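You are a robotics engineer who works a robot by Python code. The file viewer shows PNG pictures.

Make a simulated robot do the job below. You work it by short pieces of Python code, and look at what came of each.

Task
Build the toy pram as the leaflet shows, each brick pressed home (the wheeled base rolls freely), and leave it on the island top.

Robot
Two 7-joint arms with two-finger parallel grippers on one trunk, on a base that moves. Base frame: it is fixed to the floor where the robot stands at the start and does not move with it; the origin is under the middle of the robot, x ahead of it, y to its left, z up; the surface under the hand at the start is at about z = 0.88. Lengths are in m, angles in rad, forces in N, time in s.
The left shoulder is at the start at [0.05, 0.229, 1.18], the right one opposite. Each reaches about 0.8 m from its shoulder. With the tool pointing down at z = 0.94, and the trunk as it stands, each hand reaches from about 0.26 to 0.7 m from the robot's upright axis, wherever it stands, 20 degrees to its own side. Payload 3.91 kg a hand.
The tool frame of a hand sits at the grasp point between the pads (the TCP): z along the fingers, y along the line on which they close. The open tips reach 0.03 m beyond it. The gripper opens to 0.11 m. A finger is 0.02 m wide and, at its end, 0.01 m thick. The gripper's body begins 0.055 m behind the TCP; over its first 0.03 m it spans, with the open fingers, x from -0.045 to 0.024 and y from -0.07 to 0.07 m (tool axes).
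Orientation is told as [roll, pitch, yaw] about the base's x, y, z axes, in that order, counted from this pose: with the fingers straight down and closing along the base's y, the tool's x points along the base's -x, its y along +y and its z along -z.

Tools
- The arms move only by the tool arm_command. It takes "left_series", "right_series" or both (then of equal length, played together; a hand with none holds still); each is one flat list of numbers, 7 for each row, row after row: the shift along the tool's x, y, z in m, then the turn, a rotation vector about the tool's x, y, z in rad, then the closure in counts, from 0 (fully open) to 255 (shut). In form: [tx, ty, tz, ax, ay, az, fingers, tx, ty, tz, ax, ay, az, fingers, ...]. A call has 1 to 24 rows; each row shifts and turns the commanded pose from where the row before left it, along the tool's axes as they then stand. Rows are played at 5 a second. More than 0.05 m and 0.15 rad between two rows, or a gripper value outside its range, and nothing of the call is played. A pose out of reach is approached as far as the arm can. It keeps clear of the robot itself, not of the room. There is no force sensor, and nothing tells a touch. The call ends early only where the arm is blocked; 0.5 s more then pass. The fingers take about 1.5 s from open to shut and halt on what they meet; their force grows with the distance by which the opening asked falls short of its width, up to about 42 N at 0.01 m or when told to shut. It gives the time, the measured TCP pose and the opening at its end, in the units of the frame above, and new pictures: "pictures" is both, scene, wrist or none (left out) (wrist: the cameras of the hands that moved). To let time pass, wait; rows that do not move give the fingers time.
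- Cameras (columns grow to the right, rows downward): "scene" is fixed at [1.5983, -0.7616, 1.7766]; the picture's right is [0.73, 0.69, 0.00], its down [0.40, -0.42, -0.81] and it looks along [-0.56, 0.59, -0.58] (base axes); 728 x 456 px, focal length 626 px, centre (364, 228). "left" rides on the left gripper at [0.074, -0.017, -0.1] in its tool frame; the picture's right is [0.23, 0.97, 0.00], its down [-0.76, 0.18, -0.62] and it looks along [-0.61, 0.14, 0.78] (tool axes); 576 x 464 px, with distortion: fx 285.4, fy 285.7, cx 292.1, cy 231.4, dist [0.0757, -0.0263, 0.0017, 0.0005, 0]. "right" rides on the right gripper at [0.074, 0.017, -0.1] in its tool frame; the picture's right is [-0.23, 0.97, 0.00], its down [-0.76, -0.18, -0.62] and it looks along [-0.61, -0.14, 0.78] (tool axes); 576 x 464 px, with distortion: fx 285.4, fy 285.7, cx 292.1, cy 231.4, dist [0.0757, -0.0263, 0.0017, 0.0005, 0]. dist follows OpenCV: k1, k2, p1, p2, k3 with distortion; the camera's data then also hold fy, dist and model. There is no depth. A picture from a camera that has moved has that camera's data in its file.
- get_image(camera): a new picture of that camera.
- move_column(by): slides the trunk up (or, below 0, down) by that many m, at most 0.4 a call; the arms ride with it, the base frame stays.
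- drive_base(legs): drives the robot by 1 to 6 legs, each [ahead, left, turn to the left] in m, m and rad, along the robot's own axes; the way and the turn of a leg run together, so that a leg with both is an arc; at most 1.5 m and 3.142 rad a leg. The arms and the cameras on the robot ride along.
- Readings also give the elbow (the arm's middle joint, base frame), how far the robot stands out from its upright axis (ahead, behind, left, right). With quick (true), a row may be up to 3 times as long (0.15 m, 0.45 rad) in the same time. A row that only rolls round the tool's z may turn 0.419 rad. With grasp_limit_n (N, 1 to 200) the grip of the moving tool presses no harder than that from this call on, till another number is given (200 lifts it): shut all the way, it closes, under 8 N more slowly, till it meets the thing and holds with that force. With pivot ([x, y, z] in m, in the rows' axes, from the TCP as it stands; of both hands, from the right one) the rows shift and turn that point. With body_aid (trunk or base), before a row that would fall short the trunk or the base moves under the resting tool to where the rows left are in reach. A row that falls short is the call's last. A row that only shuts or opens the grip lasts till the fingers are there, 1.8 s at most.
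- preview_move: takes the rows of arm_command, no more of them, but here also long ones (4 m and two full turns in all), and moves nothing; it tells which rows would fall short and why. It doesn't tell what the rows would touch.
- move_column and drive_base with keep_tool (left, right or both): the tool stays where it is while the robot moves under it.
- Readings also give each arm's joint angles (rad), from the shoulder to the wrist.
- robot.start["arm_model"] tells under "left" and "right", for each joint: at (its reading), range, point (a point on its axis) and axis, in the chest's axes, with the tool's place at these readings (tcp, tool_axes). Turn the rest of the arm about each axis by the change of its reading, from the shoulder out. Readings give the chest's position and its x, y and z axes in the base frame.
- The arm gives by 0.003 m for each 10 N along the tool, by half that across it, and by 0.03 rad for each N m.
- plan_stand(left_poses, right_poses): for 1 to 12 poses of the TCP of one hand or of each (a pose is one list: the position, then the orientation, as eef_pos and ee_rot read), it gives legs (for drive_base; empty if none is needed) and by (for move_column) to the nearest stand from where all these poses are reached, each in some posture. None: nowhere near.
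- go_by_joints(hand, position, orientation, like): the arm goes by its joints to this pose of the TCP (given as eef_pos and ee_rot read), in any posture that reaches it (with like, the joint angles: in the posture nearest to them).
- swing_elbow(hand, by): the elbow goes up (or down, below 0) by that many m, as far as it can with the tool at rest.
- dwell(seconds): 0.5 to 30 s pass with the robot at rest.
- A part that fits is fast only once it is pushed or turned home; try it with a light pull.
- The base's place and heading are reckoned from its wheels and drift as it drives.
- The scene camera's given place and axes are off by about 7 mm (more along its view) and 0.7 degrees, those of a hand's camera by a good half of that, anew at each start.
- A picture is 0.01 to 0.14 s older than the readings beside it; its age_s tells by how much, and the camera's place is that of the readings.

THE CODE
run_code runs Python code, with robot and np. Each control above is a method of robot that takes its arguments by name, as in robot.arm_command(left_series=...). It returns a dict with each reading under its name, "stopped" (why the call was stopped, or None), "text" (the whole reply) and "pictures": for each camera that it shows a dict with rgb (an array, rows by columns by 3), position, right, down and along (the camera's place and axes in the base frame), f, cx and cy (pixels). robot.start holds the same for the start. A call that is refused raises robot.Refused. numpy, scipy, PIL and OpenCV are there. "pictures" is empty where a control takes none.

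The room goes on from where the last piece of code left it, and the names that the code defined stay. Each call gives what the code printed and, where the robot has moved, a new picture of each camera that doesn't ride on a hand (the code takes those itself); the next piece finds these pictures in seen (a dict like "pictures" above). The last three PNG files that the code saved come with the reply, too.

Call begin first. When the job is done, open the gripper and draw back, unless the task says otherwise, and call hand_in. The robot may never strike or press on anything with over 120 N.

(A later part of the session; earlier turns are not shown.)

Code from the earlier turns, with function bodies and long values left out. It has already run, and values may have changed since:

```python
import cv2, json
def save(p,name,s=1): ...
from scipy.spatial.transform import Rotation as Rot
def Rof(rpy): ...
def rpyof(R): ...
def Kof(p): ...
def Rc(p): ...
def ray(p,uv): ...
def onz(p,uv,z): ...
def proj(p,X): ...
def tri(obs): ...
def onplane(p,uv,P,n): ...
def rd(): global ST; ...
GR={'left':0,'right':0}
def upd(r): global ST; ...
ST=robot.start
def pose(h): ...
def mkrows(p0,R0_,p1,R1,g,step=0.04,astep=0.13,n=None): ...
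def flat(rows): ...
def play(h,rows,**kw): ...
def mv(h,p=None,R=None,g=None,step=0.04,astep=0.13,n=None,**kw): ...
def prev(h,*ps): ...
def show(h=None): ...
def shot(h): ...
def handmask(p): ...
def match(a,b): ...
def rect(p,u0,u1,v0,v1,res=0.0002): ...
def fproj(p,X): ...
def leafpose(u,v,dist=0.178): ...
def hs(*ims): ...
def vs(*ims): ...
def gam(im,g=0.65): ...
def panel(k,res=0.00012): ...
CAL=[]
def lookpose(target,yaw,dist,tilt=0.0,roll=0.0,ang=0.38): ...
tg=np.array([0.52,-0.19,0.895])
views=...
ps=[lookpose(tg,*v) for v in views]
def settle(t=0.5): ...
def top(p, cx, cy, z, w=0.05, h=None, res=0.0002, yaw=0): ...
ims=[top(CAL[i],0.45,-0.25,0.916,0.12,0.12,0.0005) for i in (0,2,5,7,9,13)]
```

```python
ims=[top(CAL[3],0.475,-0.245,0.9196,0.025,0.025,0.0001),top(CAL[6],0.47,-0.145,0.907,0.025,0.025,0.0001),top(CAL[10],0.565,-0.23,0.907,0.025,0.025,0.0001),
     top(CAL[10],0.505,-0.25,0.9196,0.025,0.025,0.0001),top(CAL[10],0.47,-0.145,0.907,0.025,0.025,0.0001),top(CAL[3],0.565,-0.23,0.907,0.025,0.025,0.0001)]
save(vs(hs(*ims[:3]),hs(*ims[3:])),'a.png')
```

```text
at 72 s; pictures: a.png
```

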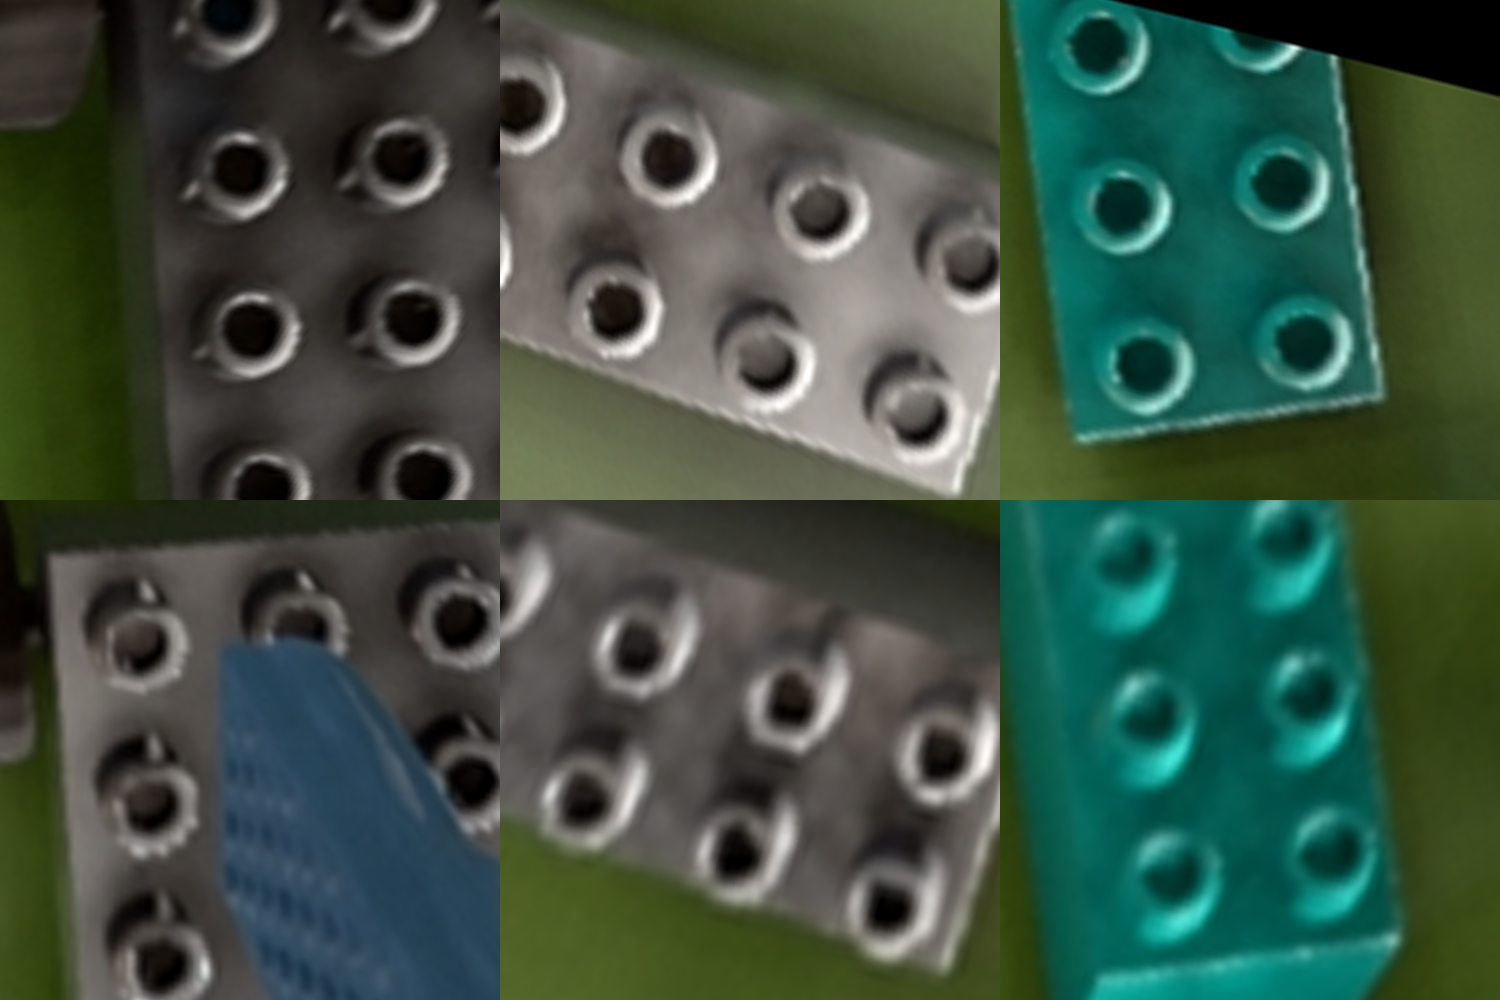

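```python
from scipy.optimize import least_squares
PITCH=0.016
RES=0.0002
def mktemp(res=RES,ri=0.0028,ro=0.0047,s=0.00045,wo=0.7):
    m=int(0.006/res); a=np.arange(-m,m+1)*res; Xx,Yy=np.meshgrid(a,a); r=np.hypot(Xx,Yy)+1e-9
    w=np.exp(-0.5*((r-ri)/s)**2)-wo*np.exp(-0.5*((r-ro)/s)**2)
    nrm=np.abs(w).sum()
    return (w*Xx/r/nrm).astype(np.float32),(w*Yy/r/nrm).astype(np.float32),m
TX,TY,TM=mktemp()
def gray(p):
    if 'g' not in p:
        f=p['rgb'].astype(np.float32); p['g']=np.log(0.5*f.max(2)+0.5*f.mean(2)+25)
    return p['g']
def scoremap(p,C,ex,ey,half):
    m=int(half/RES)+TM; a=np.arange(-m,m+1)*RES; Xx,Yy=np.meshgrid(a,a)
    Xw=C+Xx[...,None]*ex+Yy[...,None]*ey
    uv=fproj(p,Xw.reshape(-1,3)).reshape(Xx.shape+(2,)).astype(np.float32)
    g=cv2.remap(gray(p),uv[...,0],uv[...,1],cv2.INTER_CUBIC,borderMode=cv2.BORDER_REPLICATE)
    g=cv2.GaussianBlur(g,(0,0),1.0)
    gx=cv2.Sobel(g,cv2.CV_32F,1,0)/8;gy=cv2.Sobel(g,cv2.CV_32F,0,1)/8
    mg=np.hypot(gx,gy)+0.015
    sc=cv2.filter2D(gx/mg,-1,TX)+cv2.filter2D(gy/mg,-1,TY)
    return sc[TM:-TM,TM:-TM]
def peak(sc):
    i,j=np.unravel_index(sc.argmax(),sc.shape); m=sc.shape[0]//2
    if i in(0,sc.shape[0]-1) or j in (0,sc.shape[1]-1): return (j-m)*RES,(i-m)*RES,0.
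    di=0.5*(sc[i-1,j]-sc[i+1,j])/(sc[i-1,j]-2*sc[i,j]+sc[i+1,j]); dj=0.5*(sc[i,j-1]-sc[i,j+1])/(sc[i,j-1]-2*sc[i,j]+sc[i,j+1])
    return (j+dj-m)*RES,(i+di-m)*RES,float(sc[i,j])
def findstud(p,C,half=0.005,ex=np.array([1.,0,0]),ey=np.array([0,1.,0])):
    dx,dy,s=peak(scoremap(p,C,ex,ey,half))
    X=C+dx*ex+dy*ey
    return fproj(p,X)[0],s,X
def visible(p,X,mask=None,mg=6):
    if mask is None:
        if 'mask' not in p: p['mask']=cv2.erode(handmask(p),np.ones((2*mg+1,2*mg+1),np.uint8),borderValue=0,borderType=cv2.BORDER_CONSTANT)
        mask=p['mask']
    X=np.asarray(X).reshape(-1,3)
    uv=np.round(fproj(p,X)).astype(int); zc=(X-np.array(p['position']))@Rc(p)
    ok=(uv[:,0]>=0)&(uv[:,0]<576)&(uv[:,1]>=0)&(uv[:,1]<464)&(zc[:,2]>0.03)&(np.hypot(zc[:,0],zc[:,1])<1.4*zc[:,2])
    out=np.zeros(len(X),bool); out[ok]=mask[uv[ok,1],uv[ok,0]]>0
    return out
def grid(nx,ny,pitch=None):
    pitch=pitch or PITCH
    return np.array([[(i-(nx-1)/2)*pitch,(j-(ny-1)/2)*pitch,0] for i in range(nx) for j in range(ny)])
def Rz(a): return Rot.from_euler('z',a).as_matrix()
def place(G,q): return G@Rz(q[3]).T+np.array(q[:3])
# first guesses
a=np.array([0.5151,-0.2405]);b=np.array([0.5184,-0.2881]); ey=(a-b)/np.linalg.norm(a-b); ex=np.array([ey[1],-ey[0]])
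cb=(a+b)/2-ex*3.5*0.016; qb=[cb[0],cb[1],0.9196,np.arctan2(ex[1],ex[0])]
a=np.array([0.4852,-0.1209]);b=np.array([0.4694,-0.1662]); ex=(a-b)/np.linalg.norm(a-b); ey=np.array([-ex[1],ex[0]])
cg=(a+b)/2+ey*0.008; qg=[cg[0],cg[1],0.907,np.arctan2(ex[1],ex[0])]
a=tri([(CAL[3],np.array([491,415])/2),(CAL[6],np.array([712,410])/2),(CAL[10],np.array([748,146])/2)]);b=tri([(CAL[3],np.array([531,402])/2),(CAL[6],np.array([701,372])/2),(CAL[10],np.array([687,170])/2)]); print(a,b)
ey=(b-a)[:2]/np.linalg.norm((b-a)[:2]); ex=np.array([ey[1],-ey[0]]); ct=(a+b)[:2]/2+ex*0.024; qt=[ct[0],ct[1],0.907,np.arctan2(ex[1],ex[0])]
OB=[(grid(8,4),qb),(grid(4,2),qg),(grid(4,2),qt)]
print(qb,qg,qt)
def collect(views,OB,half,thr=0.3):
    obs=[]
    for vi,p in enumerate(views):
        for oi,(G,q) in enumerate(OB):
            Xs=place(G,q); vis=visible(p,Xs)
            for k in np.where(vis)[0]:
                uv,s,X=findstud(p,Xs[k],half)
                if s>thr: obs.append((vi,oi,k,uv[0],uv[1],s))
    return np.array(obs)
obs=collect(CAL,OB,0.006); print(len(obs),np.bincount(obs[:,0].astype(int)),np.percentile(obs[:,5],[10,50,90]))
```

```text
[ 0.5544 -0.2373  0.9062] [ 0.5525 -0.2213  0.906 ]
[np.float64(0.46088409417741455), np.float64(-0.26817305649610357), 0.9196, np.float64(0.06921697955219108)] [np.float64(0.46974627795690155), np.float64(-0.14091536847061906), 0.907, np.float64(1.2352035451523202)] [np.float64(0.5772647446805498), np.float64(-0.2263925006695115), 0.907, np.float64(0.12185968644476165)]
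559 [30 32 47 38 43 41 37 47 33 46 25 34 35 45 26] [0.6258 0.7265 0.7757]
at 72 s; pictures: none, as the robot has not moved
```

```python
def withpose(p,pos,R):
    q={k:p[k] for k in p if k not in('position','right','down','along')}
    q.update(position=np.array(pos),right=R[:,0],down=R[:,1],along=R[:,2]); return q
def ba(views,OB,obs):
    nv=len(views); no=len(OB)
    vi,oi,ki=[obs[:,i].astype(int) for i in range(3)]
    def unpack(x):
        V=[withpose(p,np.array(p['position'])+x[6*i:6*i+3],Rot.from_rotvec(x[6*i+3:6*i+6]).as_matrix()@Rc(p)) for i,p in enumerate(views)]
        Q=[np.array(OB[0][1])]+[np.array(OB[k][1])+x[6*nv+4*(k-1):6*nv+4*k] for k in range(1,no)]
        return V,Q
    def f(x):
        V,Q=unpack(x); Xs=[place(OB[k][0],Q[k]) for k in range(no)]
        X=np.array([Xs[o][k] for o,k in zip(oi,ki)]); r=np.zeros((len(obs),2))
        for i in range(nv): m=vi==i; r[m]=fproj(V[i],X[m])-obs[m,3:5]
        return r.ravel()
    s=least_squares(f,np.zeros(6*nv+4*(no-1)),loss='soft_l1',f_scale=0.3,x_scale=1e-3)
    return unpack(s.x)+(s.fun,)
V,Q,res=ba(CAL,OB,obs); print(np.median(abs(res)),res.std())
OB2=[(G,q) for (G,_),q in zip(OB,Q)]
obs=collect(V,OB2,0.002); V,Q,res=ba(V,OB2,obs); print(len(obs),np.median(abs(res)),res.std()); print(Q)
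AM=robot.start['arm_model']
def fk(h,J):
    m=AM[h]; R=np.eye(3);t=np.zeros(3)
    for a,pt,j,j0 in zip(m['axis'],m['point'],J,m['at']):
        a=np.array(a)/np.linalg.norm(a); Ri=Rot.from_rotvec(a*(j-j0)).as_matrix(); pt=np.array(pt)
        t=t+R@(pt-Ri@pt); R=R@Ri
    Ta=np.array(m['tool_axes']).T; u,_,vt=np.linalg.svd(Ta)
    return R@np.array(m['tcp'])+t, R@(u@vt)
def handeye(Ps,Rs,V,scale=True):
    # true cam = P + R t ; Rcam = R Rx ; world = s*Rw*(BA)+tw
    t0=np.mean([R.T@(v['position']-P) for P,R,v in zip(Ps,Rs,V)],0); Rx0=Rs[0].T@Rc(V[0]); c0=np.array([0.5,-0.2,0.9])
    def f(x):
        Rw=Rot.from_rotvec(x[9:12]).as_matrix(); Rx=Rot.from_rotvec(x[3:6]).as_matrix()@Rx0; out=[]
        for P,R,v in zip(Ps,Rs,V):
            out.append(np.r_[(P+R@(t0+x[:3]))-((1+x[12]*scale)*Rw@(v['position']-c0)+c0+x[6:9]), 0.2*Rot.from_matrix(R@Rx@(Rw@Rc(v)).T).as_rotvec()])
        return np.array(out).ravel()*1e3
    s=least_squares(f,np.zeros(13),x_scale=1e-3); x=s.x
    r=s.fun.reshape(-1,6); r[:,3:]/=0.2
    return t0+x[:3],Rot.from_rotvec(x[3:6]).as_matrix()@Rx0,x,r
for name,Ps,Rs in [('pic',[c['position'] for c in CAL],[Rc(c) for c in CAL]),('tcp',[c['tcp'] for c in CAL],[c['R'] for c in CAL]),('fk',[fk('right',c['J'])[0]+[0.111,0.03,1.2265] for c in CAL],[fk('right',c['J'])[1] for c in CAL])]:
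    t,Rx,x,r=handeye(Ps,Rs,V); print(name,t,x[6:],'\n rms',r.std(0))
    if name!='fk': print(r.round(1))
```

```text
0.0686973229854857 0.10903498650786522
553 0.06772399852556532 0.10945762031535192
[array([ 0.4609, -0.2682,  0.9196,  0.0692]), array([ 0.4696, -0.1408,  0.9066,  1.2305]), array([ 0.5776, -0.2258,  0.9064,  0.1383])]
pic [ 0.0007 -0.0004 -0.0009] [ 0.     -0.0011  0.0009 -0.0024 -0.0007  0.0069  0.0029] 
 rms [0.6065 0.6621 0.4624 2.5878 2.0614 0.8895]
[[-1.1 -0.3 -0.3 -2.4  0.4 -0.1]
 [-0.1  0.7 -0.6 -2.2 -0.1  0.2]
 [-0.6 -1.  -0.4 -0.9 -0.8  0.7]
 [-0.9  0.7 -0.3  0.4 -3.  -0.4]
 [ 0.1 -0.5 -0.6  0.2 -1.  -1.1]
 [-0.2  0.   0.4 -3.7  0.  -0.7]
 [ 0.9 -0.6  0.2  0.9  1.8 -1.8]
 [ 0.7 -0.9  0.6  3.6  1.1 -0.2]
 [ 0.6 -0.3  0.4 -0.2 -1.8  1.2]
 [-0.8 -0.4  0.2  3.5 -0.3  0.9]
 [ 0.3  0.5  0.8  4.5 -0.8 -0.8]
 [ 0.5  1.2 -0.4 -5.3 -1.1  0.4]
 [-0.2 -0.2 -0.5 -0.5  4.  -0.1]
 [ 0.6  0.8  0.5 -0.9  1.5  1.7]
 [ 0.3  0.3 -0.1  0.6  5.2  0.1]]
tcp [ 0.0734  0.0185 -0.1002] [-0.0018 -0.001   0.0025 -0.0027  0.001   0.001  -0.0037] 
 rms [0.6219 0.8911 0.504  2.3338 1.9664 1.2558]
[[-0.2  0.8  0.9 -3.4 -0.7 -2.2]
 [ 0.3  0.1  0.1 -1.5 -1.2 -0. ]
 [-0.6  0.  -0.7  0.8 -0.5  0.9]
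 [-0.9  0.1  0.2  0.5 -3.2  1.5]
 [-0.6 -0.2  0.   1.4 -0.6  0.3]
 [-0.5  0.9 -0.3 -3.6 -0.6  0.1]
 [-0.1 -0.6  0.   2.8  0.9 -1.7]
 [ 0.7 -1.3  0.6  3.4 -1.2 -1.5]
 [-0.3  0.  -0.1  0.4 -1.6 -0.8]
 [ 0.8 -0.7 -0.4  2.8  0.3  0.3]
 [-0.7 -1.4 -0.7  1.9 -1.9 -0.1]
 [-0.1  2.2  0.4 -3.7 -1.5  2.6]
 [ 0.7 -0.7 -0.7  2.7  5.4  0.2]
 [ 0.1  0.2  0.  -1.1  0.  -0.2]
 [ 1.3  0.7  0.8  0.8  2.3  1.8]]
fk [ 0.0768  0.0188 -0.1066] [-0.0023 -0.0016  0.0006 -0.0039  0.0022  0.0054  0.032 ] 
 rms [0.4437 0.6044 3.6038 2.5257 1.8259 1.1456]
at 72 s; pictures: none, as the robot has not moved
```

```python
tC,RxC,xx,_=handeye([c['tcp'] for c in CAL],[c['R'] for c in CAL],V,scale=False)
tP,RxP,xp,_=handeye([c['position'] for c in CAL],[Rc(c) for c in CAL],V,scale=False)
Rn=Rot.from_matrix([c['R'].T@Rc(c) for c in CAL]).mean().as_matrix()
# nominal camera place in the tool, allowing a constant world offset
Aa=np.vstack([np.c_[c['R'],np.eye(3)] for c in CAL]); bb=np.concatenate([c['position']-c['tcp'] for c in CAL])
sol=np.linalg.lstsq(Aa,bb,rcond=None)[0]; print('nominal',sol,(Aa@sol-bb).std())
print('tcp-based',tC,'pic-based',np.array([0.074,0.017,-0.1])+Rn@tP); print(Rn,Rot.from_matrix(Rn.T@RxC).as_rotvec(),Rot.from_matrix(RxP).as_rotvec())
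mv('right',[0.54,-0.1,1.03],[0,0,-2.4]); mv('right',[0.56,-0.04,1.0],[0,0,0]); settle()
FING=[]
def grip(h,g,**kw):
    GR[h]=g; r=upd(robot.arm_command(**{h+'_series':[0,0,0,0,0,0,float(g)]*2},**kw)); return r
for g in [0,50,100,150,200,235,255]:
    grip('right',g); settle(); c=shot('right'); c['open']=ST['right_opening']; FING.append(c); print(g,c['open'])
def toolcam(p,t=None,Rx=None):
    return withpose(p,tC if t is None else t,RxC if Rx is None else Rx)
def crop(p,box,s,segs=(),pts=(),g=0.8):
    x0,y0,x1,y1=[int(v) for v in box]; x0=max(x0,0);y0=max(y0,0);x1=min(x1,p['rgb'].shape[1]);y1=min(y1,p['rgb'].shape[0])
    im=cv2.resize(gam(p['rgb'][y0:y1,x0:x1],g),None,fx=s,fy=s,interpolation=cv2.INTER_CUBIC)
    def T(X): return np.round(((fproj(p,X)-[x0,y0]+0.5)*s-0.5)*16).astype(np.int32)
    for X,col in segs: cv2.polylines(im,[T(X)],False,col,1,cv2.LINE_AA,4)
    for X,col in pts:
        for u in T(X): cv2.circle(im,tuple(int(v) for v in u),24,col,-1,cv2.LINE_AA,4)
    return im
def fsegs(o):
    return [(np.array([[0.01,s*o/2,0],[0.01,s*o/2,0.03],[-0.01,s*o/2,0.03],[-0.01,s*o/2,0]]),(255,0,0)) for s in(1,-1)]+[(np.array([[0.01,s*o/2,0.03],[0.01,s*(o/2+0.01),0.03]]),(255,255,0)) for s in (1,-1)]
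ims=[crop(toolcam(c),(140,125,460,255),4,fsegs(c['open'])) for c in FING]
save(vs(ims[0],ims[2]),'a.png');save(vs(ims[4],ims[6]),'b.png')
```

```text
nominal [ 0.0733  0.0173 -0.1013  0.0015  0.     -0.0017] 0.0008125275782860313
tcp-based [ 0.0737  0.0185 -0.1009] pic-based [ 0.0745  0.0178 -0.0999]
[[-0.2271 -0.7616 -0.607 ]
 [ 0.9739 -0.1774 -0.1418]
 [ 0.0003 -0.6234  0.7819]] [-0.0041 -0.      0.0022] [-0.0041  0.0034 -0.0025]
0 0.1099
50 0.0879
100 0.0668
150 0.0447
200 0.0241
235 0.0082
255 0.0
at 90 s; pictures: scene, a.png, b.png
```

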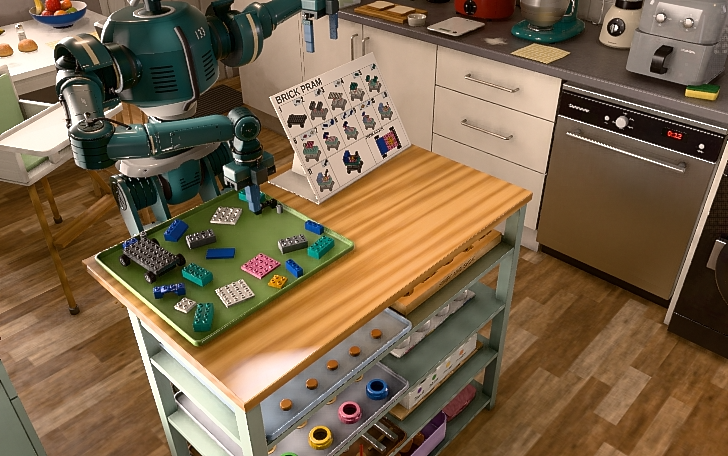

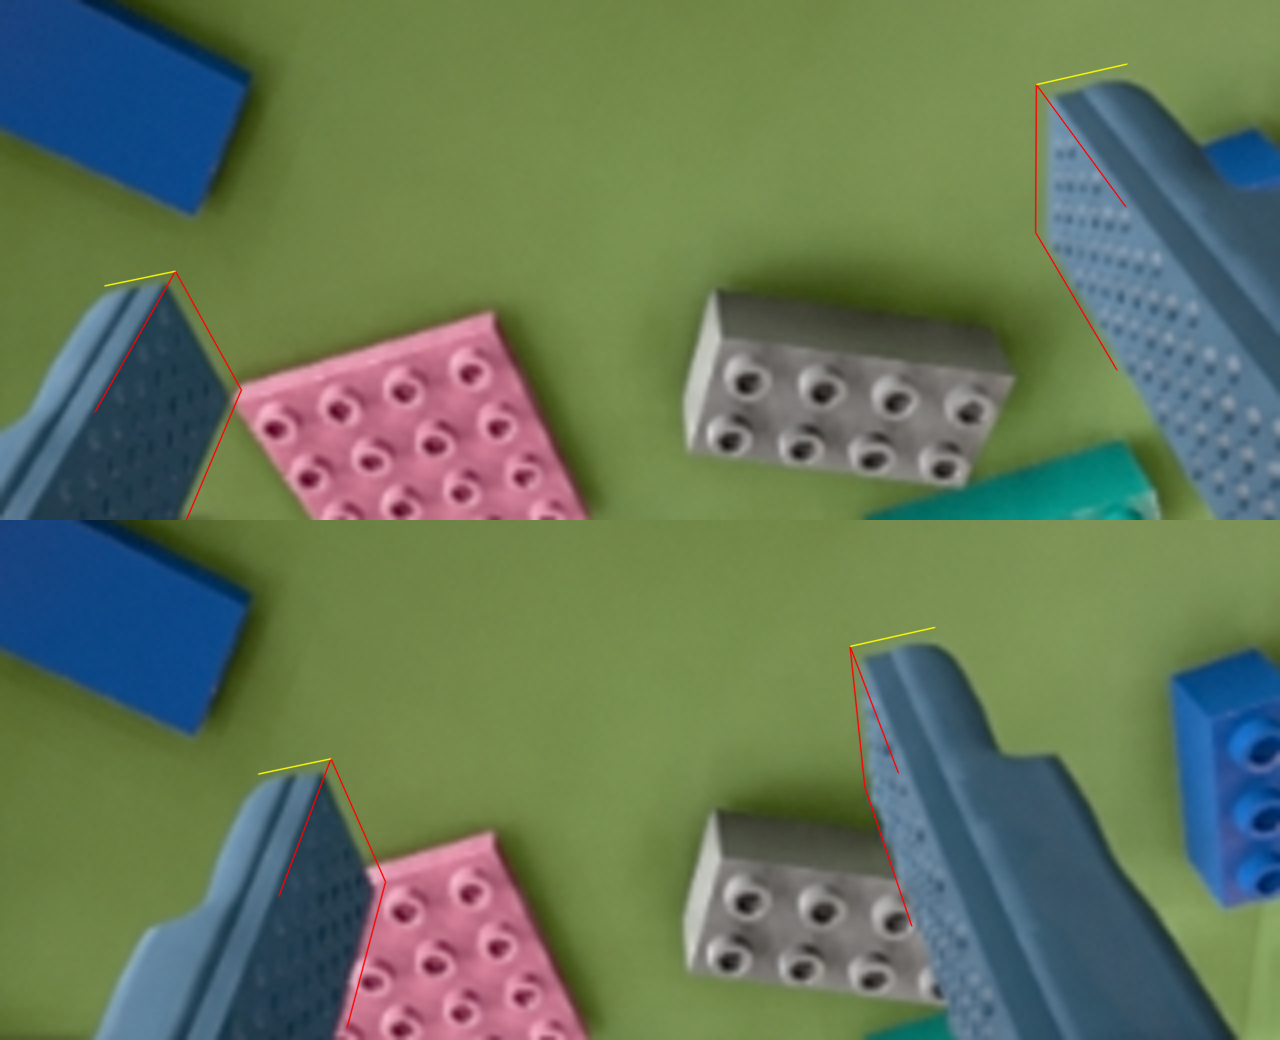

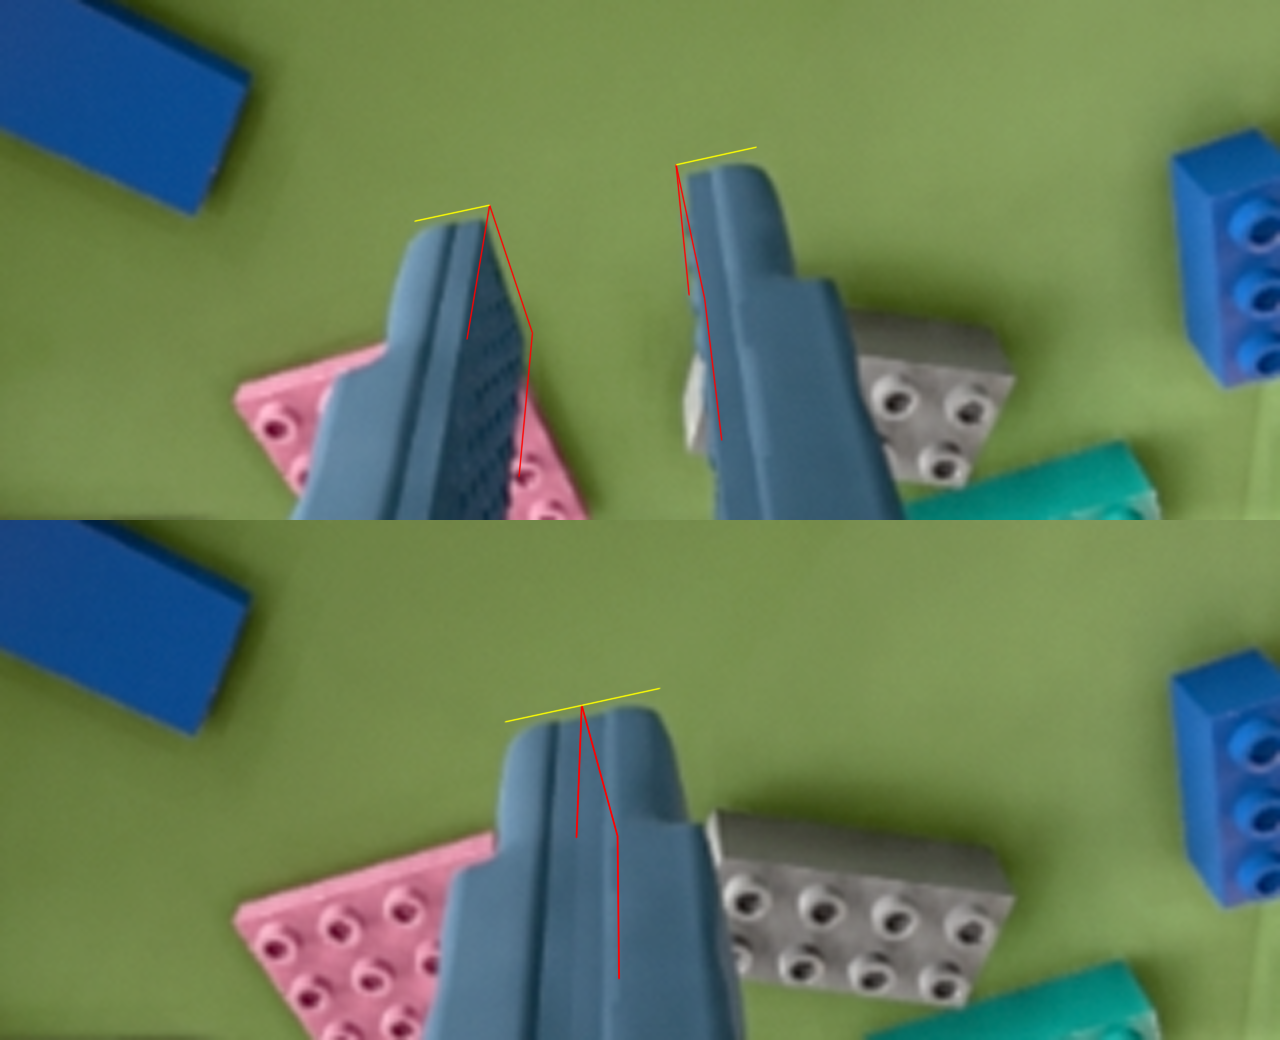

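```python
fo=[(0.1099,1,1,1049,96),(0.1099,1,-1,1049,243),(0.1099,-1,1,165,284),(0.1099,-1,-1,230,398),(0.0668,1,1,863,137),(0.0668,-1,1,323,253),(0.0668,-1,-1,375,370),(0.0241,1,1,687,175),(0.0241,-1,1,484,220)]
tc=toolcam(FING[0])
def f(x):
    X=np.array([[x[0]+sx*x[4],x[1]+s*(o/2+x[3]),x[2]] for o,s,sx,u,v in fo])
    uv=np.array([[(u+0.5)/4-0.5+140,(v+0.5)/4-0.5+125] for o,s,sx,u,v in fo])
    return (fproj(tc,X)-uv).ravel()
s=least_squares(f,[0,0,0.03,0,0.01],x_scale=1e-3); print(s.x*1e3,s.fun.round(2))
# brick geometry: corners of grey brick / tile through the adjusted views
def T2(lst): 
    X=tri([(V[i],(np.array(uv)+0.5)/2-0.5) for i,uv in lst]); return X
print('grey top corner',T2([(3,(609,116)),(6,(437,296)),(10,(582,490))]),T2([(3,(843,142)),(6,(434,40)),(10,(419,415))]))
def boxsegs(q,nx,ny,zs,col=(255,0,0),gap=0.0002):
    a=nx*PITCH/2-gap;b=ny*PITCH/2-gap
    return [(place(np.array([[a,b,z],[a,-b,z],[-a,-b,z],[-a,b,z],[a,b,z]]),q),col) for z in zs]
def around(p,X,r=60): 
    u=fproj(p,X)[0]; return (u[0]-r,u[1]-r*0.7,u[0]+r,u[1]+r*0.7)
ims=[crop(V[i],around(V[i],Q[1][:3],60),6,boxsegs(Q[1],4,2,[-0.0045,-0.0237])) for i in (10,9)]
ims2=[crop(V[i],around(V[i],Q[2][:3],60),6,boxsegs(Q[2],4,2,[-0.0045,-0.0237])) for i in (3,1)]
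save(vs(hs(*ims),hs(*ims2)),'a.png')
```

```text
[-0.4833  0.0282 28.0438  1.048   9.6705] [ 0.35 -0.19 -0.13 -1.05  0.29  0.34  0.27  0.52 -0.27  0.03 -0.11 -0.    0.33  0.46 -0.2   0.16 -0.49 -0.14]
grey top corner [ 0.4735 -0.1722  0.9268] [ 0.4963 -0.1163  0.9037]
at 90 s; pictures: a.png
```

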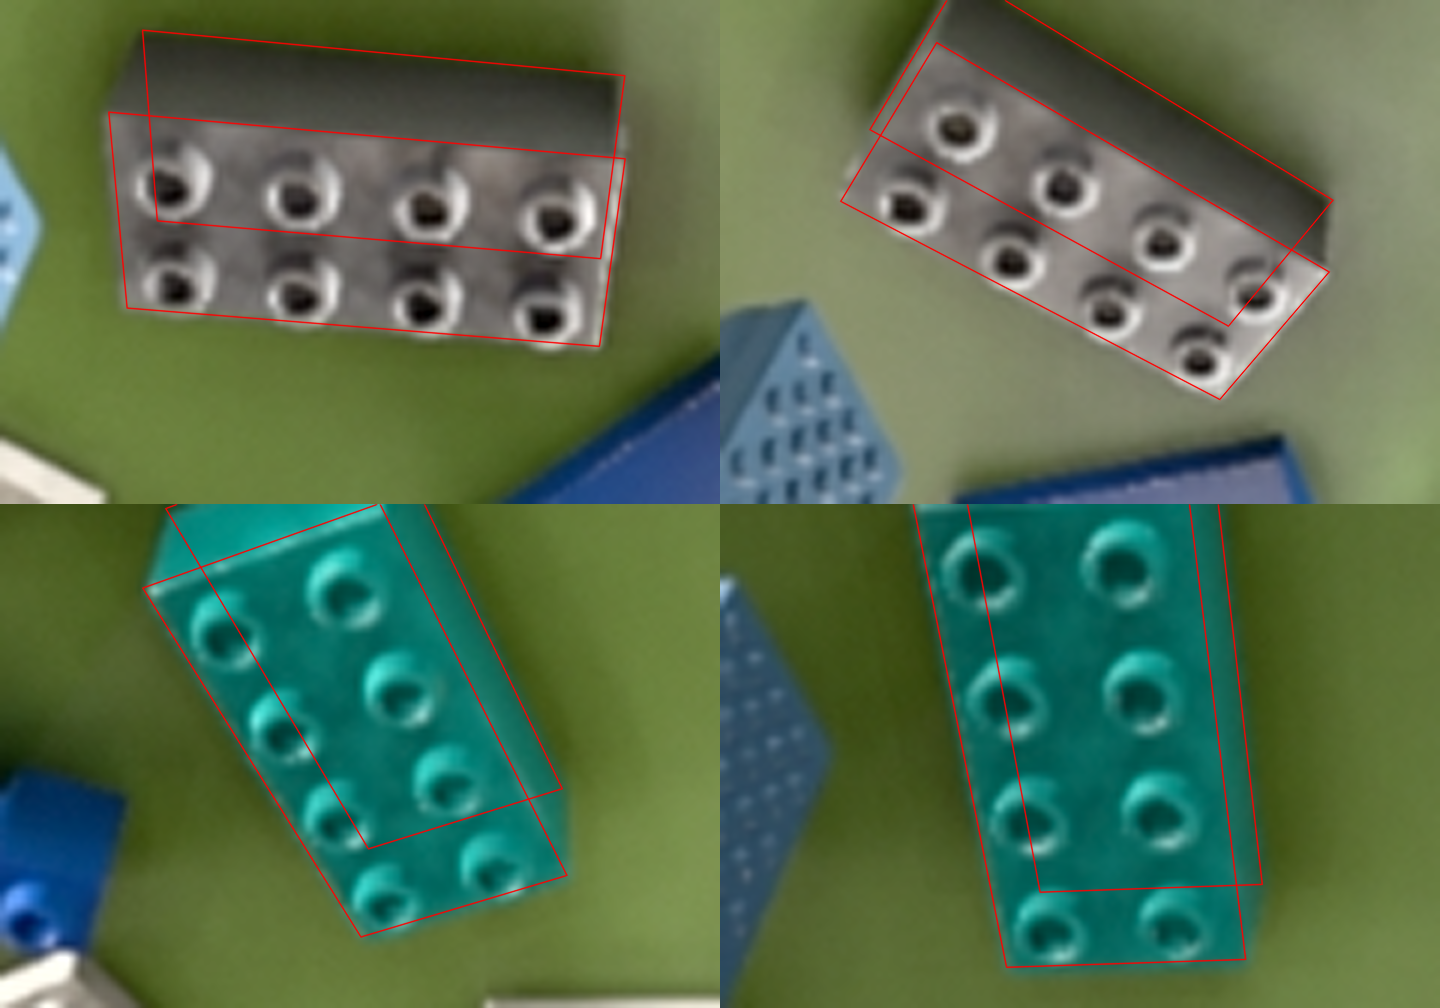

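```python
HE={'right':dict(t=np.array([0.0742,0.0185,-0.1000]),Rx=RxC,Rn=Rn,off=np.array([0.0015,0,-0.0017]))}
def fingermask(p,o):
    # hand outline for an opening o, from the tool's geometry
    h=p['hand']; m=np.full((464,576),255,np.uint8); tc=withpose(p,HE[h]['t'],HE[h]['Rx'])
    for s in(1,-1):
        for z0,z1,th in [(0.029,0.0,0.0115),(0.005,-0.05,0.019)]:
            X=np.array([[x,s*(o/2+t),z] for x in(-0.0105,0.0105) for t in(0.0005,th) for z in(z0,z1)])
            cv2.fillConvexPoly(m,cv2.convexHull(np.round(fproj(tc,X)).astype(np.int32)),0)
    poly=[(0,330),(160,310),(500,258),(576,245),(576,464),(0,464)] if h=='right' else [(0,245),(70,255),(430,320),(576,340),(576,464),(0,464)]
    cv2.fillPoly(m,[np.array(poly)],0)
    return m
def look(h='right',wait=True):
    if wait: settle()
    raw=robot.get_image(camera=h)['pictures'][h]; H=HE[h]
    P,R=pose(h); Rp=Rc(raw)@H['Rn'].T
    Pp=raw['position']-Rp@np.array([0.074,0.017 if h=='right' else -0.017,-0.1])
    Rt=Rot.from_matrix([R,Rp]).mean().as_matrix(); Pt=(P+H['off']+Pp)/2
    p=withpose(raw,Pt+Rt@H['t'],Rt@H['Rx']); p.update(hand=h,tcp=Pt,R=Rt,rd=P,rdR=R,pp=Pp,open=ST[h+'_opening'],time=ST['time'])
    p['mask0']=fingermask(p,p['open']); p['mask']=cv2.erode(p['mask0'],np.ones((11,11),np.uint8),borderValue=0,borderType=cv2.BORDER_CONSTANT)
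    return p
def go(h,p,R,**kw):
    return mv(h,np.array(p)-HE[h]['off'],R,**kw)
SH=0.0045;BH=0.0192;PH=0.0064;FLOOR=0.8835
# name: nx (along own x), ny, body height, stud grid
KIND={'b24':(4,2,BH),'p44':(4,4,PH),'p22':(2,2,PH),'b13':(3,1,BH),'b12':(2,1,BH),'arch':(4,1,BH),'slope':(4,1,BH),'rnd':(1,1,BH),'base':(8,4,0.0323)}
PK=dict(base='base',b12='b12',rnd1='rnd',rnd2='rnd',slope='slope',grey1='b24',grey2='b24',white1='p44',white2='p44',pink='p44',teal1='b24',teal2='b24',teal3='b24',teal4='b24',black='arch',barch='arch',w22='p22',yel='p22',b13a='b13',b13b='b13')
def coarse(p,G,q,half=0.008,yaws=np.arange(-0.3,0.301,0.03)):
    ext=np.abs(G).max()*1.45+half+0.001
    sc=scoremap(p,np.array(q[:3]),np.array([1.,0,0]),np.array([0,1.,0]),ext); m=sc.shape[0]//2; k=int(half/RES); best=(-9,)
    for dy in yaws:
        Xs=place(G,[q[0],q[1],q[2],q[3]+dy]); vis=visible(p,Xs)
        if vis.sum()==0: continue
        acc=0
        for X in Xs[vis]:
            j=m+int(round((X[0]-q[0])/RES));i=m+int(round((X[1]-q[1])/RES)); acc=acc+sc[i-k:i+k+1,j-k:j+k+1]
        acc=acc/vis.sum(); i,j=np.unravel_index(acc.argmax(),acc.shape)
        if acc[i,j]>best[0]: best=(acc[i,j],np.array([q[0]+(j-k)*RES,q[1]+(i-k)*RES,q[2],q[3]+dy]))
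    return best
def fit(p,G,q,zs=0.0007,half=0.0022,thr=0.35,its=2,z0=None,vis0=None,ys=1.0):
    q=np.array(q,float); z0=q[2] if z0 is None else z0; y0=q[3]
    for it in range(its):
        Xs=place(G,q); vis=visible(p,Xs)
        if vis0 is not None: vis&=vis0
        ks=[];uv=[];ss=[]
        for k in np.where(vis)[0]:
            u,s,_=findstud(p,Xs[k],half)
            if s>thr: ks.append(k);uv.append(u);ss.append(s)
        if not ks: return q,dict(n=0,rms=9,s=0)
        uv=np.array(uv)
        f=lambda x: np.r_[(fproj(p,place(G[ks],x))-uv).ravel()/0.2,(x[2]-z0)/zs,(x[3]-y0)/ys]
        s=least_squares(f,q,loss='soft_l1',x_scale=[1e-3,1e-3,1e-3,1e-2]); q=s.x
    return q,dict(n=len(ks),rms=round(float(np.sqrt((s.fun[:-2]**2).mean())*0.2),2),s=round(float(np.mean(ss)),2),ks=ks)
def inf(i): return {k:v for k,v in i.items() if k!='ks'}
grip('right',0)
SUR=[]
for x,y in [(0.47,-0.25),(0.47,-0.1),(0.49,0.02),(0.60,0.02),(0.69,-0.03),(0.70,-0.14),(0.69,-0.27),(0.58,-0.27)]:
    go('right',[x,y,1.03],[0,0,0]); SUR.append(look())
show('right')
def mosaic(views,z,x0=0.32,x1=0.78,y0=-0.38,y1=0.12,res=0.0004):
    cx,cy=(x0+x1)/2,(y0+y1)/2; w=(y1-y0)/2;h=(x1-x0)/2; out=None
    for p in views:
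        im=top(p,cx,cy,z,w,h,res); nv,nu=im.shape[:2]
        Bq,Aq=np.meshgrid(w-(np.arange(nu)+0.5)*res,h-(np.arange(nv)+0.5)*res); X=np.stack([cx+Aq,cy+Bq,np.full_like(Aq,z)],-1).reshape(-1,3)
        d=np.linalg.norm(X-p['position'],axis=1); d[~visible(p,X)]=9; d=d.reshape(nv,nu)
        if out is None: out=im*0;best=np.full((nv,nu),8.)
        m=d<best; out[m]=im[m]; best[m]=d[m]
    for x in np.arange(0.35,x1,0.05): cv2.putText(out,'%.2f'%x,(2,int((x1-x)/res)),0,0.45,(255,255,255),1); cv2.line(out,(0,int((x1-x)/res)),(15,int((x1-x)/res)),(255,255,255))
    for y in np.arange(-0.35,y1,0.05): cv2.putText(out,'%.2f'%y,(int((y1-y)/res),14),0,0.45,(255,255,255),1); cv2.line(out,(int((y1-y)/res),0),(int((y1-y)/res),15),(255,255,255))
    return out
save(mosaic(SUR,0.903),'a.png')
```

```text
right [0.5809, -0.2734, 1.0332] [0.004, 0.001, 0.006] open 0.1101 J [1.529, 1.025, -1.517, 1.731, -1.585, 1.592, -2.442] elb [0.3408, -0.4525, 1.2181]
t 105.1 chest [0.1099, 0.0305, 1.2238] base [0.1117, 0.0305, 0.004]
at 105 s; pictures: scene, a.png
```

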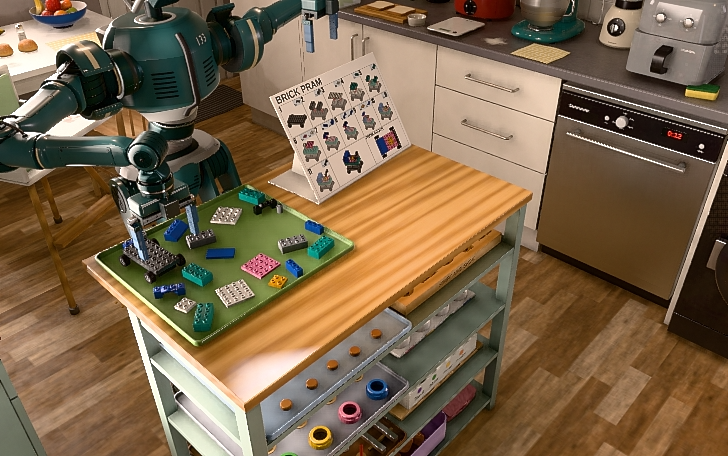

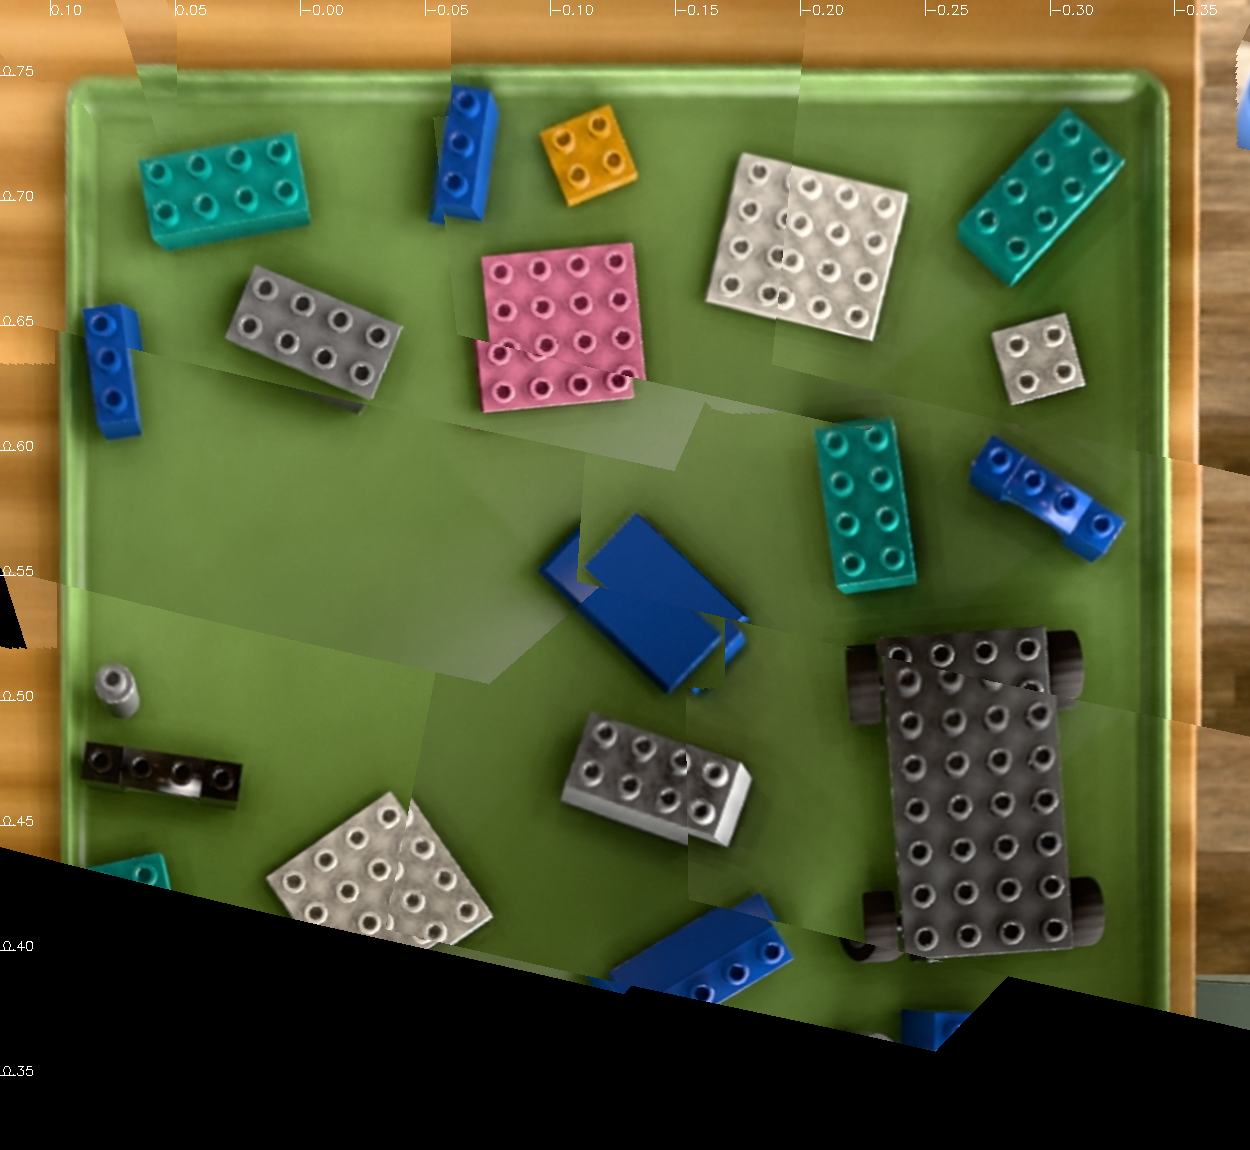

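```python
for x,y in [(0.42,-0.25),(0.42,-0.12),(0.43,0.02)]:
    r=go('right',[x,y,1.03],[0,0,0]); SUR.append(look())
    if r['stopped']: break
show('right')
guess=dict(base=(0.461,-0.268,0.069),grey1=(0.47,-0.141,1.23),grey2=(0.649,-0.005,1.2),teal2=(0.578,-0.226,0.13),teal3=(0.704,-0.298,-0.75),teal4=(0.707,0.031,1.74),white2=(0.68,-0.203,-0.23),pink=(0.648,-0.104,0.09),yel=(0.718,-0.115,0.38),w22=(0.636,-0.295,0.25),b13a=(0.722,-0.063,-0.13),b13b=(0.636,0.077,0.17),barch=(0.583,-0.30,1.0),black=(0.472,0.055,1.43),white1=(0.42,-0.032,0.6),teal1=(0.403,0.068,0.2),slope=(0.384,-0.168,2.1),b12=(0.362,-0.271,1.57),rnd1=(0.353,-0.232,0),rnd2=(0.506,0.074,0))
PQ={}
def GG(k): nx,ny,h=KIND[PK[k]]; return grid(nx,ny)
def HT(k): return KIND[PK[k]][2]
for k,(x,y,a) in guess.items():
    G=GG(k); q=np.array([x,y,FLOOR+HT(k)+SH,a])
    vv=sorted(SUR,key=lambda p:(-visible(p,place(G,q)).mean(),np.linalg.norm(p['position']-q[:3])))
    out=[]
    for p in vv[:2]:
        s,q1=coarse(p,G,q,0.007); q1,i=fit(p,G,q1,zs=0.002); out.append(q1); print(k,round(s,2),q1,inf(i))
    PQ[k]=out[0]
save(mosaic(SUR[::-1],0.903,0.32,0.56),'a.png')
```

```text
right [0.4276, 0.0189, 1.0324] [-0.001, -0.002, 0.006] open 0.1101 J [1.48, 0.323, -1.51, 2.073, -1.632, 1.641, -1.401] elb [0.4619, -0.2767, 1.2038]
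t 110.4 chest [0.1106, 0.0296, 1.2296] base [0.1117, 0.0305, 0.004]
base 0.74 [ 0.4614 -0.2692  0.9195  0.0697] {'n': 32, 'rms': 0.09, 's': 0.75}
base 0.72 [ 0.4608 -0.2699  0.9203  0.0694] {'n': 32, 'rms': 0.07, 's': 0.72}
grey1 0.71 [ 0.4692 -0.1416  0.907   1.2309] {'n': 8, 'rms': 0.11, 's': 0.72}
grey1 0.68 [ 0.4695 -0.1422  0.9073  1.2301] {'n': 8, 'rms': 0.13, 's': 0.69}
grey2 0.73 [ 0.647  -0.0059  0.9068  1.1736] {'n': 8, 'rms': 0.09, 's': 0.74}
grey2 0.67 [ 0.6473 -0.0054  0.9081  1.1709] {'n': 8, 'rms': 0.07, 's': 0.68}
teal2 0.72 [ 0.5784 -0.2262  0.9068  0.1395] {'n': 8, 'rms': 0.06, 's': 0.73}
teal2 0.51 [ 0.5772 -0.2267  0.9074  0.1383] {'n': 8, 'rms': 0.13, 's': 0.52}
teal3 0.65 [ 0.7023 -0.2969  0.9077 -0.7517] {'n': 8, 'rms': 0.06, 's': 0.66}
teal3 0.67 [ 0.704  -0.2975  0.9074 -0.7525] {'n': 8, 'rms': 0.09, 's': 0.67}
teal4 0.62 [0.7056 0.0301 0.9075 1.7486] {'n': 8, 'rms': 0.06, 's': 0.63}
teal4 0.53 [0.7064 0.0305 0.9075 1.753 ] {'n': 8, 'rms': 0.08, 's': 0.55}
white2 0.59 [ 0.6839 -0.2041  0.8938 -0.2418] {'n': 16, 'rms': 0.12, 's': 0.62}
white2 0.64 [ 0.6851 -0.2037  0.8951 -0.2397] {'n': 16, 'rms': 0.07, 's': 0.67}
pink 0.7 [ 0.6497 -0.1059  0.894   0.0951] {'n': 16, 'rms': 0.05, 's': 0.71}
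pink 0.5 [ 0.6493 -0.1059  0.8948  0.092 ] {'n': 15, 'rms': 0.11, 's': 0.51}
yel 0.6 [ 0.7234 -0.1156  0.8946  0.3892] {'n': 4, 'rms': 0.08, 's': 0.61}
yel 0.62 [ 0.7216 -0.116   0.8947  0.3841] {'n': 4, 'rms': 0.04, 's': 0.62}
w22 0.71 [ 0.6376 -0.2985  0.8922  0.2686] {'n': 4, 'rms': 0.13, 's': 0.73}
w22 0.56 [ 0.6391 -0.299   0.8942  0.2658] {'n': 4, 'rms': 0.11, 's': 0.57}
b13a 0.57 [ 0.7207 -0.0657  0.908  -0.1512] {'n': 3, 'rms': 0.05, 's': 0.58}
b13a 0.59 [ 0.7197 -0.0663  0.9066 -0.151 ] {'n': 3, 'rms': 0.04, 's': 0.6}
b13b 0.58 [0.6344 0.0758 0.9076 0.1376] {'n': 3, 'rms': 0.03, 's': 0.58}
b13b 0.43 [0.6344 0.0753 0.9072 0.1223] {'n': 2, 'rms': 0.0, 's': 0.51}
barch 0.59 [ 0.5818 -0.2998  0.9068  1.0002] {'n': 4, 'rms': 0.29, 's': 0.6}
barch 0.46 [ 0.581  -0.3005  0.9069  1.0063] {'n': 4, 'rms': 0.12, 's': 0.47}
black 0.56 [0.4707 0.0548 0.9082 1.4218] {'n': 4, 'rms': 0.3, 's': 0.57}
black 0.43 [0.47   0.0542 0.9089 1.4265] {'n': 3, 'rms': 0.2, 's': 0.48}
white1 0.69 [ 0.4215 -0.0332  0.8944  0.607 ] {'n': 16, 'rms': 0.09, 's': 0.7}
white1 0.63 [ 0.4224 -0.0334  0.894   0.6069] {'n': 16, 'rms': 0.14, 's': 0.64}
teal1 0.67 [0.4041 0.0634 0.9077 0.2148] {'n': 8, 'rms': 0.1, 's': 0.69}
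teal1 0.5 [0.4054 0.0635 0.9077 0.2177] {'n': 3, 'rms': 0.05, 's': 0.51}
slope 0.7 [ 0.3864 -0.1674  0.9075  2.1095] {'n': 4, 'rms': 0.02, 's': 0.72}
slope 0.66 [ 0.3862 -0.1664  0.9076  2.1121] {'n': 4, 'rms': 0.02, 's': 0.69}
b12 0.69 [ 0.3668 -0.2702  0.9073  1.5532] {'n': 2, 'rms': 0.01, 's': 0.69}
b12 0.65 [ 0.3665 -0.2693  0.9072  1.5524] {'n': 2, 'rms': 0.0, 's': 0.66}
rnd1 0.7 [ 0.3586 -0.2314  0.9072 -0.3   ] {'n': 1, 'rms': 0.0, 's': 0.7}
rnd1 0.72 [ 0.3585 -0.2309  0.9072 -0.3   ] {'n': 1, 'rms': 0.0, 's': 0.72}
rnd2 0.65 [ 0.5065  0.0738  0.9072 -0.3   ] {'n': 1, 'rms': 0.0, 's': 0.65}
rnd2 0.6 [ 0.5063  0.0735  0.9072 -0.3   ] {'n': 1, 'rms': 0.0, 's': 0.6}
at 110 s; pictures: scene, a.png
```

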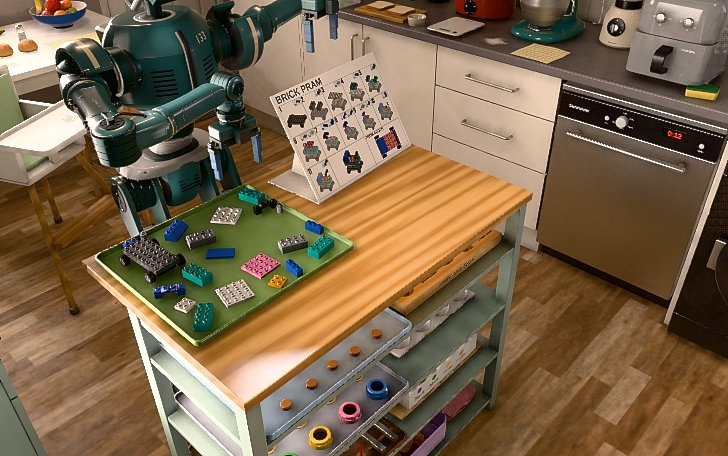

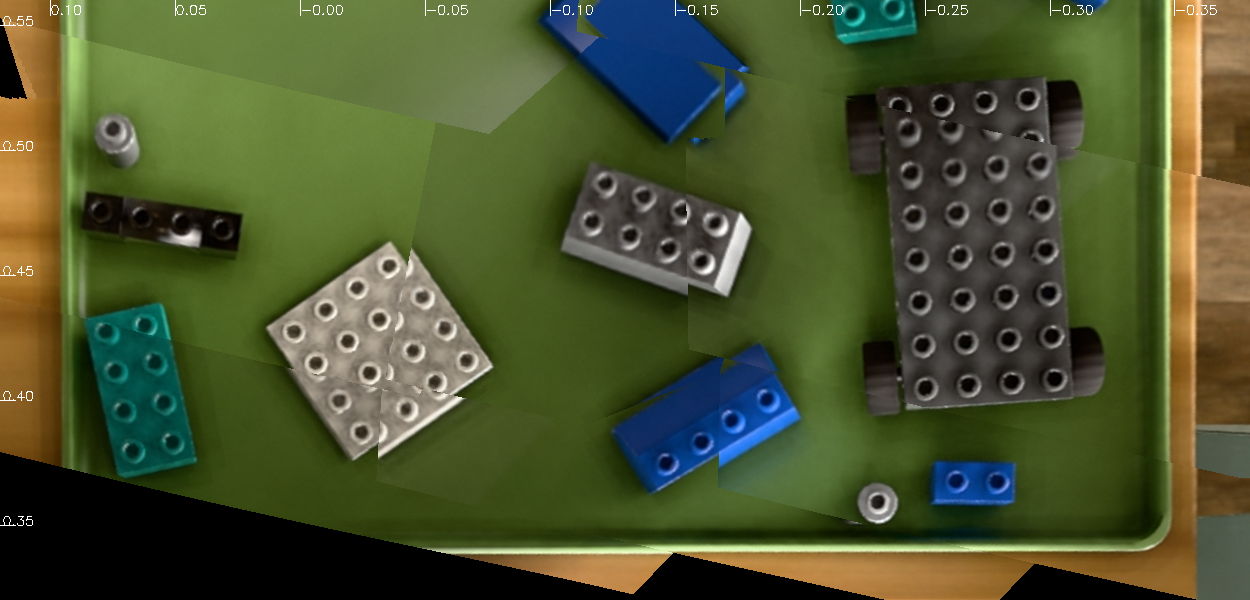

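```python
def rel(h,d=(0,0,0),rv=(0,0,0),n=1,g=None,**kw):
    if g is not None: GR[h]=g
    d=np.array(d,float)/n; rv=np.array(rv,float)/n
    return play(h,[list(d)+list(rv)+[GR[h]]]*n,**kw)
def fitcam(p,items,sp=0.001,sr=0.003,half=0.003):
    # camera pose from parts of known pose; returns the view with a corrected pose
    q=p
    for it in range(2):
        X=[];U=[]
        for G,qq in items:
            Xs=place(G,qq)
            for k in np.where(visible(q,Xs))[0]:
                u,s,_=findstud(q,Xs[k],half)
                if s>0.4: X.append(Xs[k]);U.append(u)
        X=np.array(X);U=np.array(U)
        mk=lambda x: withpose(p,p['position']+x[:3],Rot.from_rotvec(x[3:]).as_matrix()@Rc(p))
        s=least_squares(lambda x: np.r_[(fproj(mk(x),X)-U).ravel()/0.15,x[:3]/sp,x[3:]/sr],np.zeros(6),loss='soft_l1',x_scale=1e-3); q=mk(s.x)
    H=HE[p['hand']]; q['R']=Rc(q)@H['Rx'].T; q['tcp']=q['position']-q['R']@H['t']; q['n']=len(X)
    return q
go('right',[0.495,-0.055,0.97],[0,0,0],g=255); grip('right',255)
go('right',[0.495,-0.055,0.921],[0,0,0],step=0.02)
items=[(GG(k),PQ[k]) for k in('white1','grey1')]
for i in range(12):
    p=look(); q=fitcam(p,items)
    print(i,'rd',p['rd']*1e3,'pic',p['pp']*1e3,'vis',q['tcp']*1e3,rpyof(q['R'])*1e3,q['n'],ST['chest position'][2])
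    if i<11:
        r=rel('right',[0,0,0.001])
        if r['stopped']: break
save(p,'a.png',2)
rel('right',[0,0,-0.011]); p=look(); q=fitcam(p,items); print('rd',p['rd']*1e3,'pic',p['pp']*1e3,'vis',q['tcp']*1e3)
```

```text
0 rd [495.2 -53.8 922. ] pic [496.8796 -52.3099 921.1924] vis [495.8124 -53.2575 920.2586] [8.6766 2.5262 9.1252] 14 1.2296
1 rd [495.2 -53.9 921.1] pic [496.7443 -53.3708 920.6348] vis [495.8216 -53.3623 919.407 ] [11.0192  2.2835  9.6519] 14 1.2296
2 rd [495.1 -55.9 919.9] pic [494.8656 -53.9154 918.9068] vis [495.0785 -54.003  918.2573] [9.7331 3.6381 9.0408] 14 1.2296
3 rd [494.6 -54.6 918. ] pic [495.1849 -52.1449 917.635 ] vis [495.0427 -54.04   917.3802] [11.1994  1.6123  9.5646] 14 1.2296
4 rd [493.9 -54.8 917. ] pic [495.4206 -54.0936 917.0623] vis [494.9925 -53.9591 916.3376] [11.2713  1.36    9.9384] 14 1.2296
5 rd [493.5 -54.4 917.9] pic [496.4007 -54.2271 916.7695] vis [495.0132 -53.9589 915.2735] [11.275   3.3977  9.4404] 14 1.2296
6 rd [493.5 -54.4 918. ] pic [496.4012 -54.221  916.7689] vis [495.0064 -53.927  915.2691] [10.757  2.747  9.587] 14 1.2296
7 rd [493.2 -55.2 914.6] pic [496.0941 -55.1878 914.8159] vis [494.3068 -54.5617 913.9031] [10.3993  1.9409  9.7212] 14 1.2296
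8 rd [493.2 -55.2 914.6] pic [496.0825 -55.2254 914.8135] vis [494.3013 -54.5394 913.8701] [9.6609 2.3021 9.6241] 14 1.2296
9 rd [493.2 -55.1 914.6] pic [496.1686 -55.1519 914.8075] vis [494.2853 -54.5113 913.9062] [9.6731 2.4812 9.7969] 14 1.2296
10 rd [493.2 -55.1 914.6] pic [496.1578 -55.1639 914.8015] vis [494.2932 -54.5003 913.8711] [9.1717 2.9223 9.7402] 14 1.2296
11 rd [493.2 -55.1 914.6] pic [496.1534 -55.1797 914.8008] vis [494.3012 -54.4977 913.8713] [9.1632 3.2608 9.8754] 14 1.2293
rd [493.9 -54.7 921. ] pic [495.1908 -54.781  921.6365] vis [494.1193 -54.5559 920.0216]
at 125 s; pictures: scene, a.png
```

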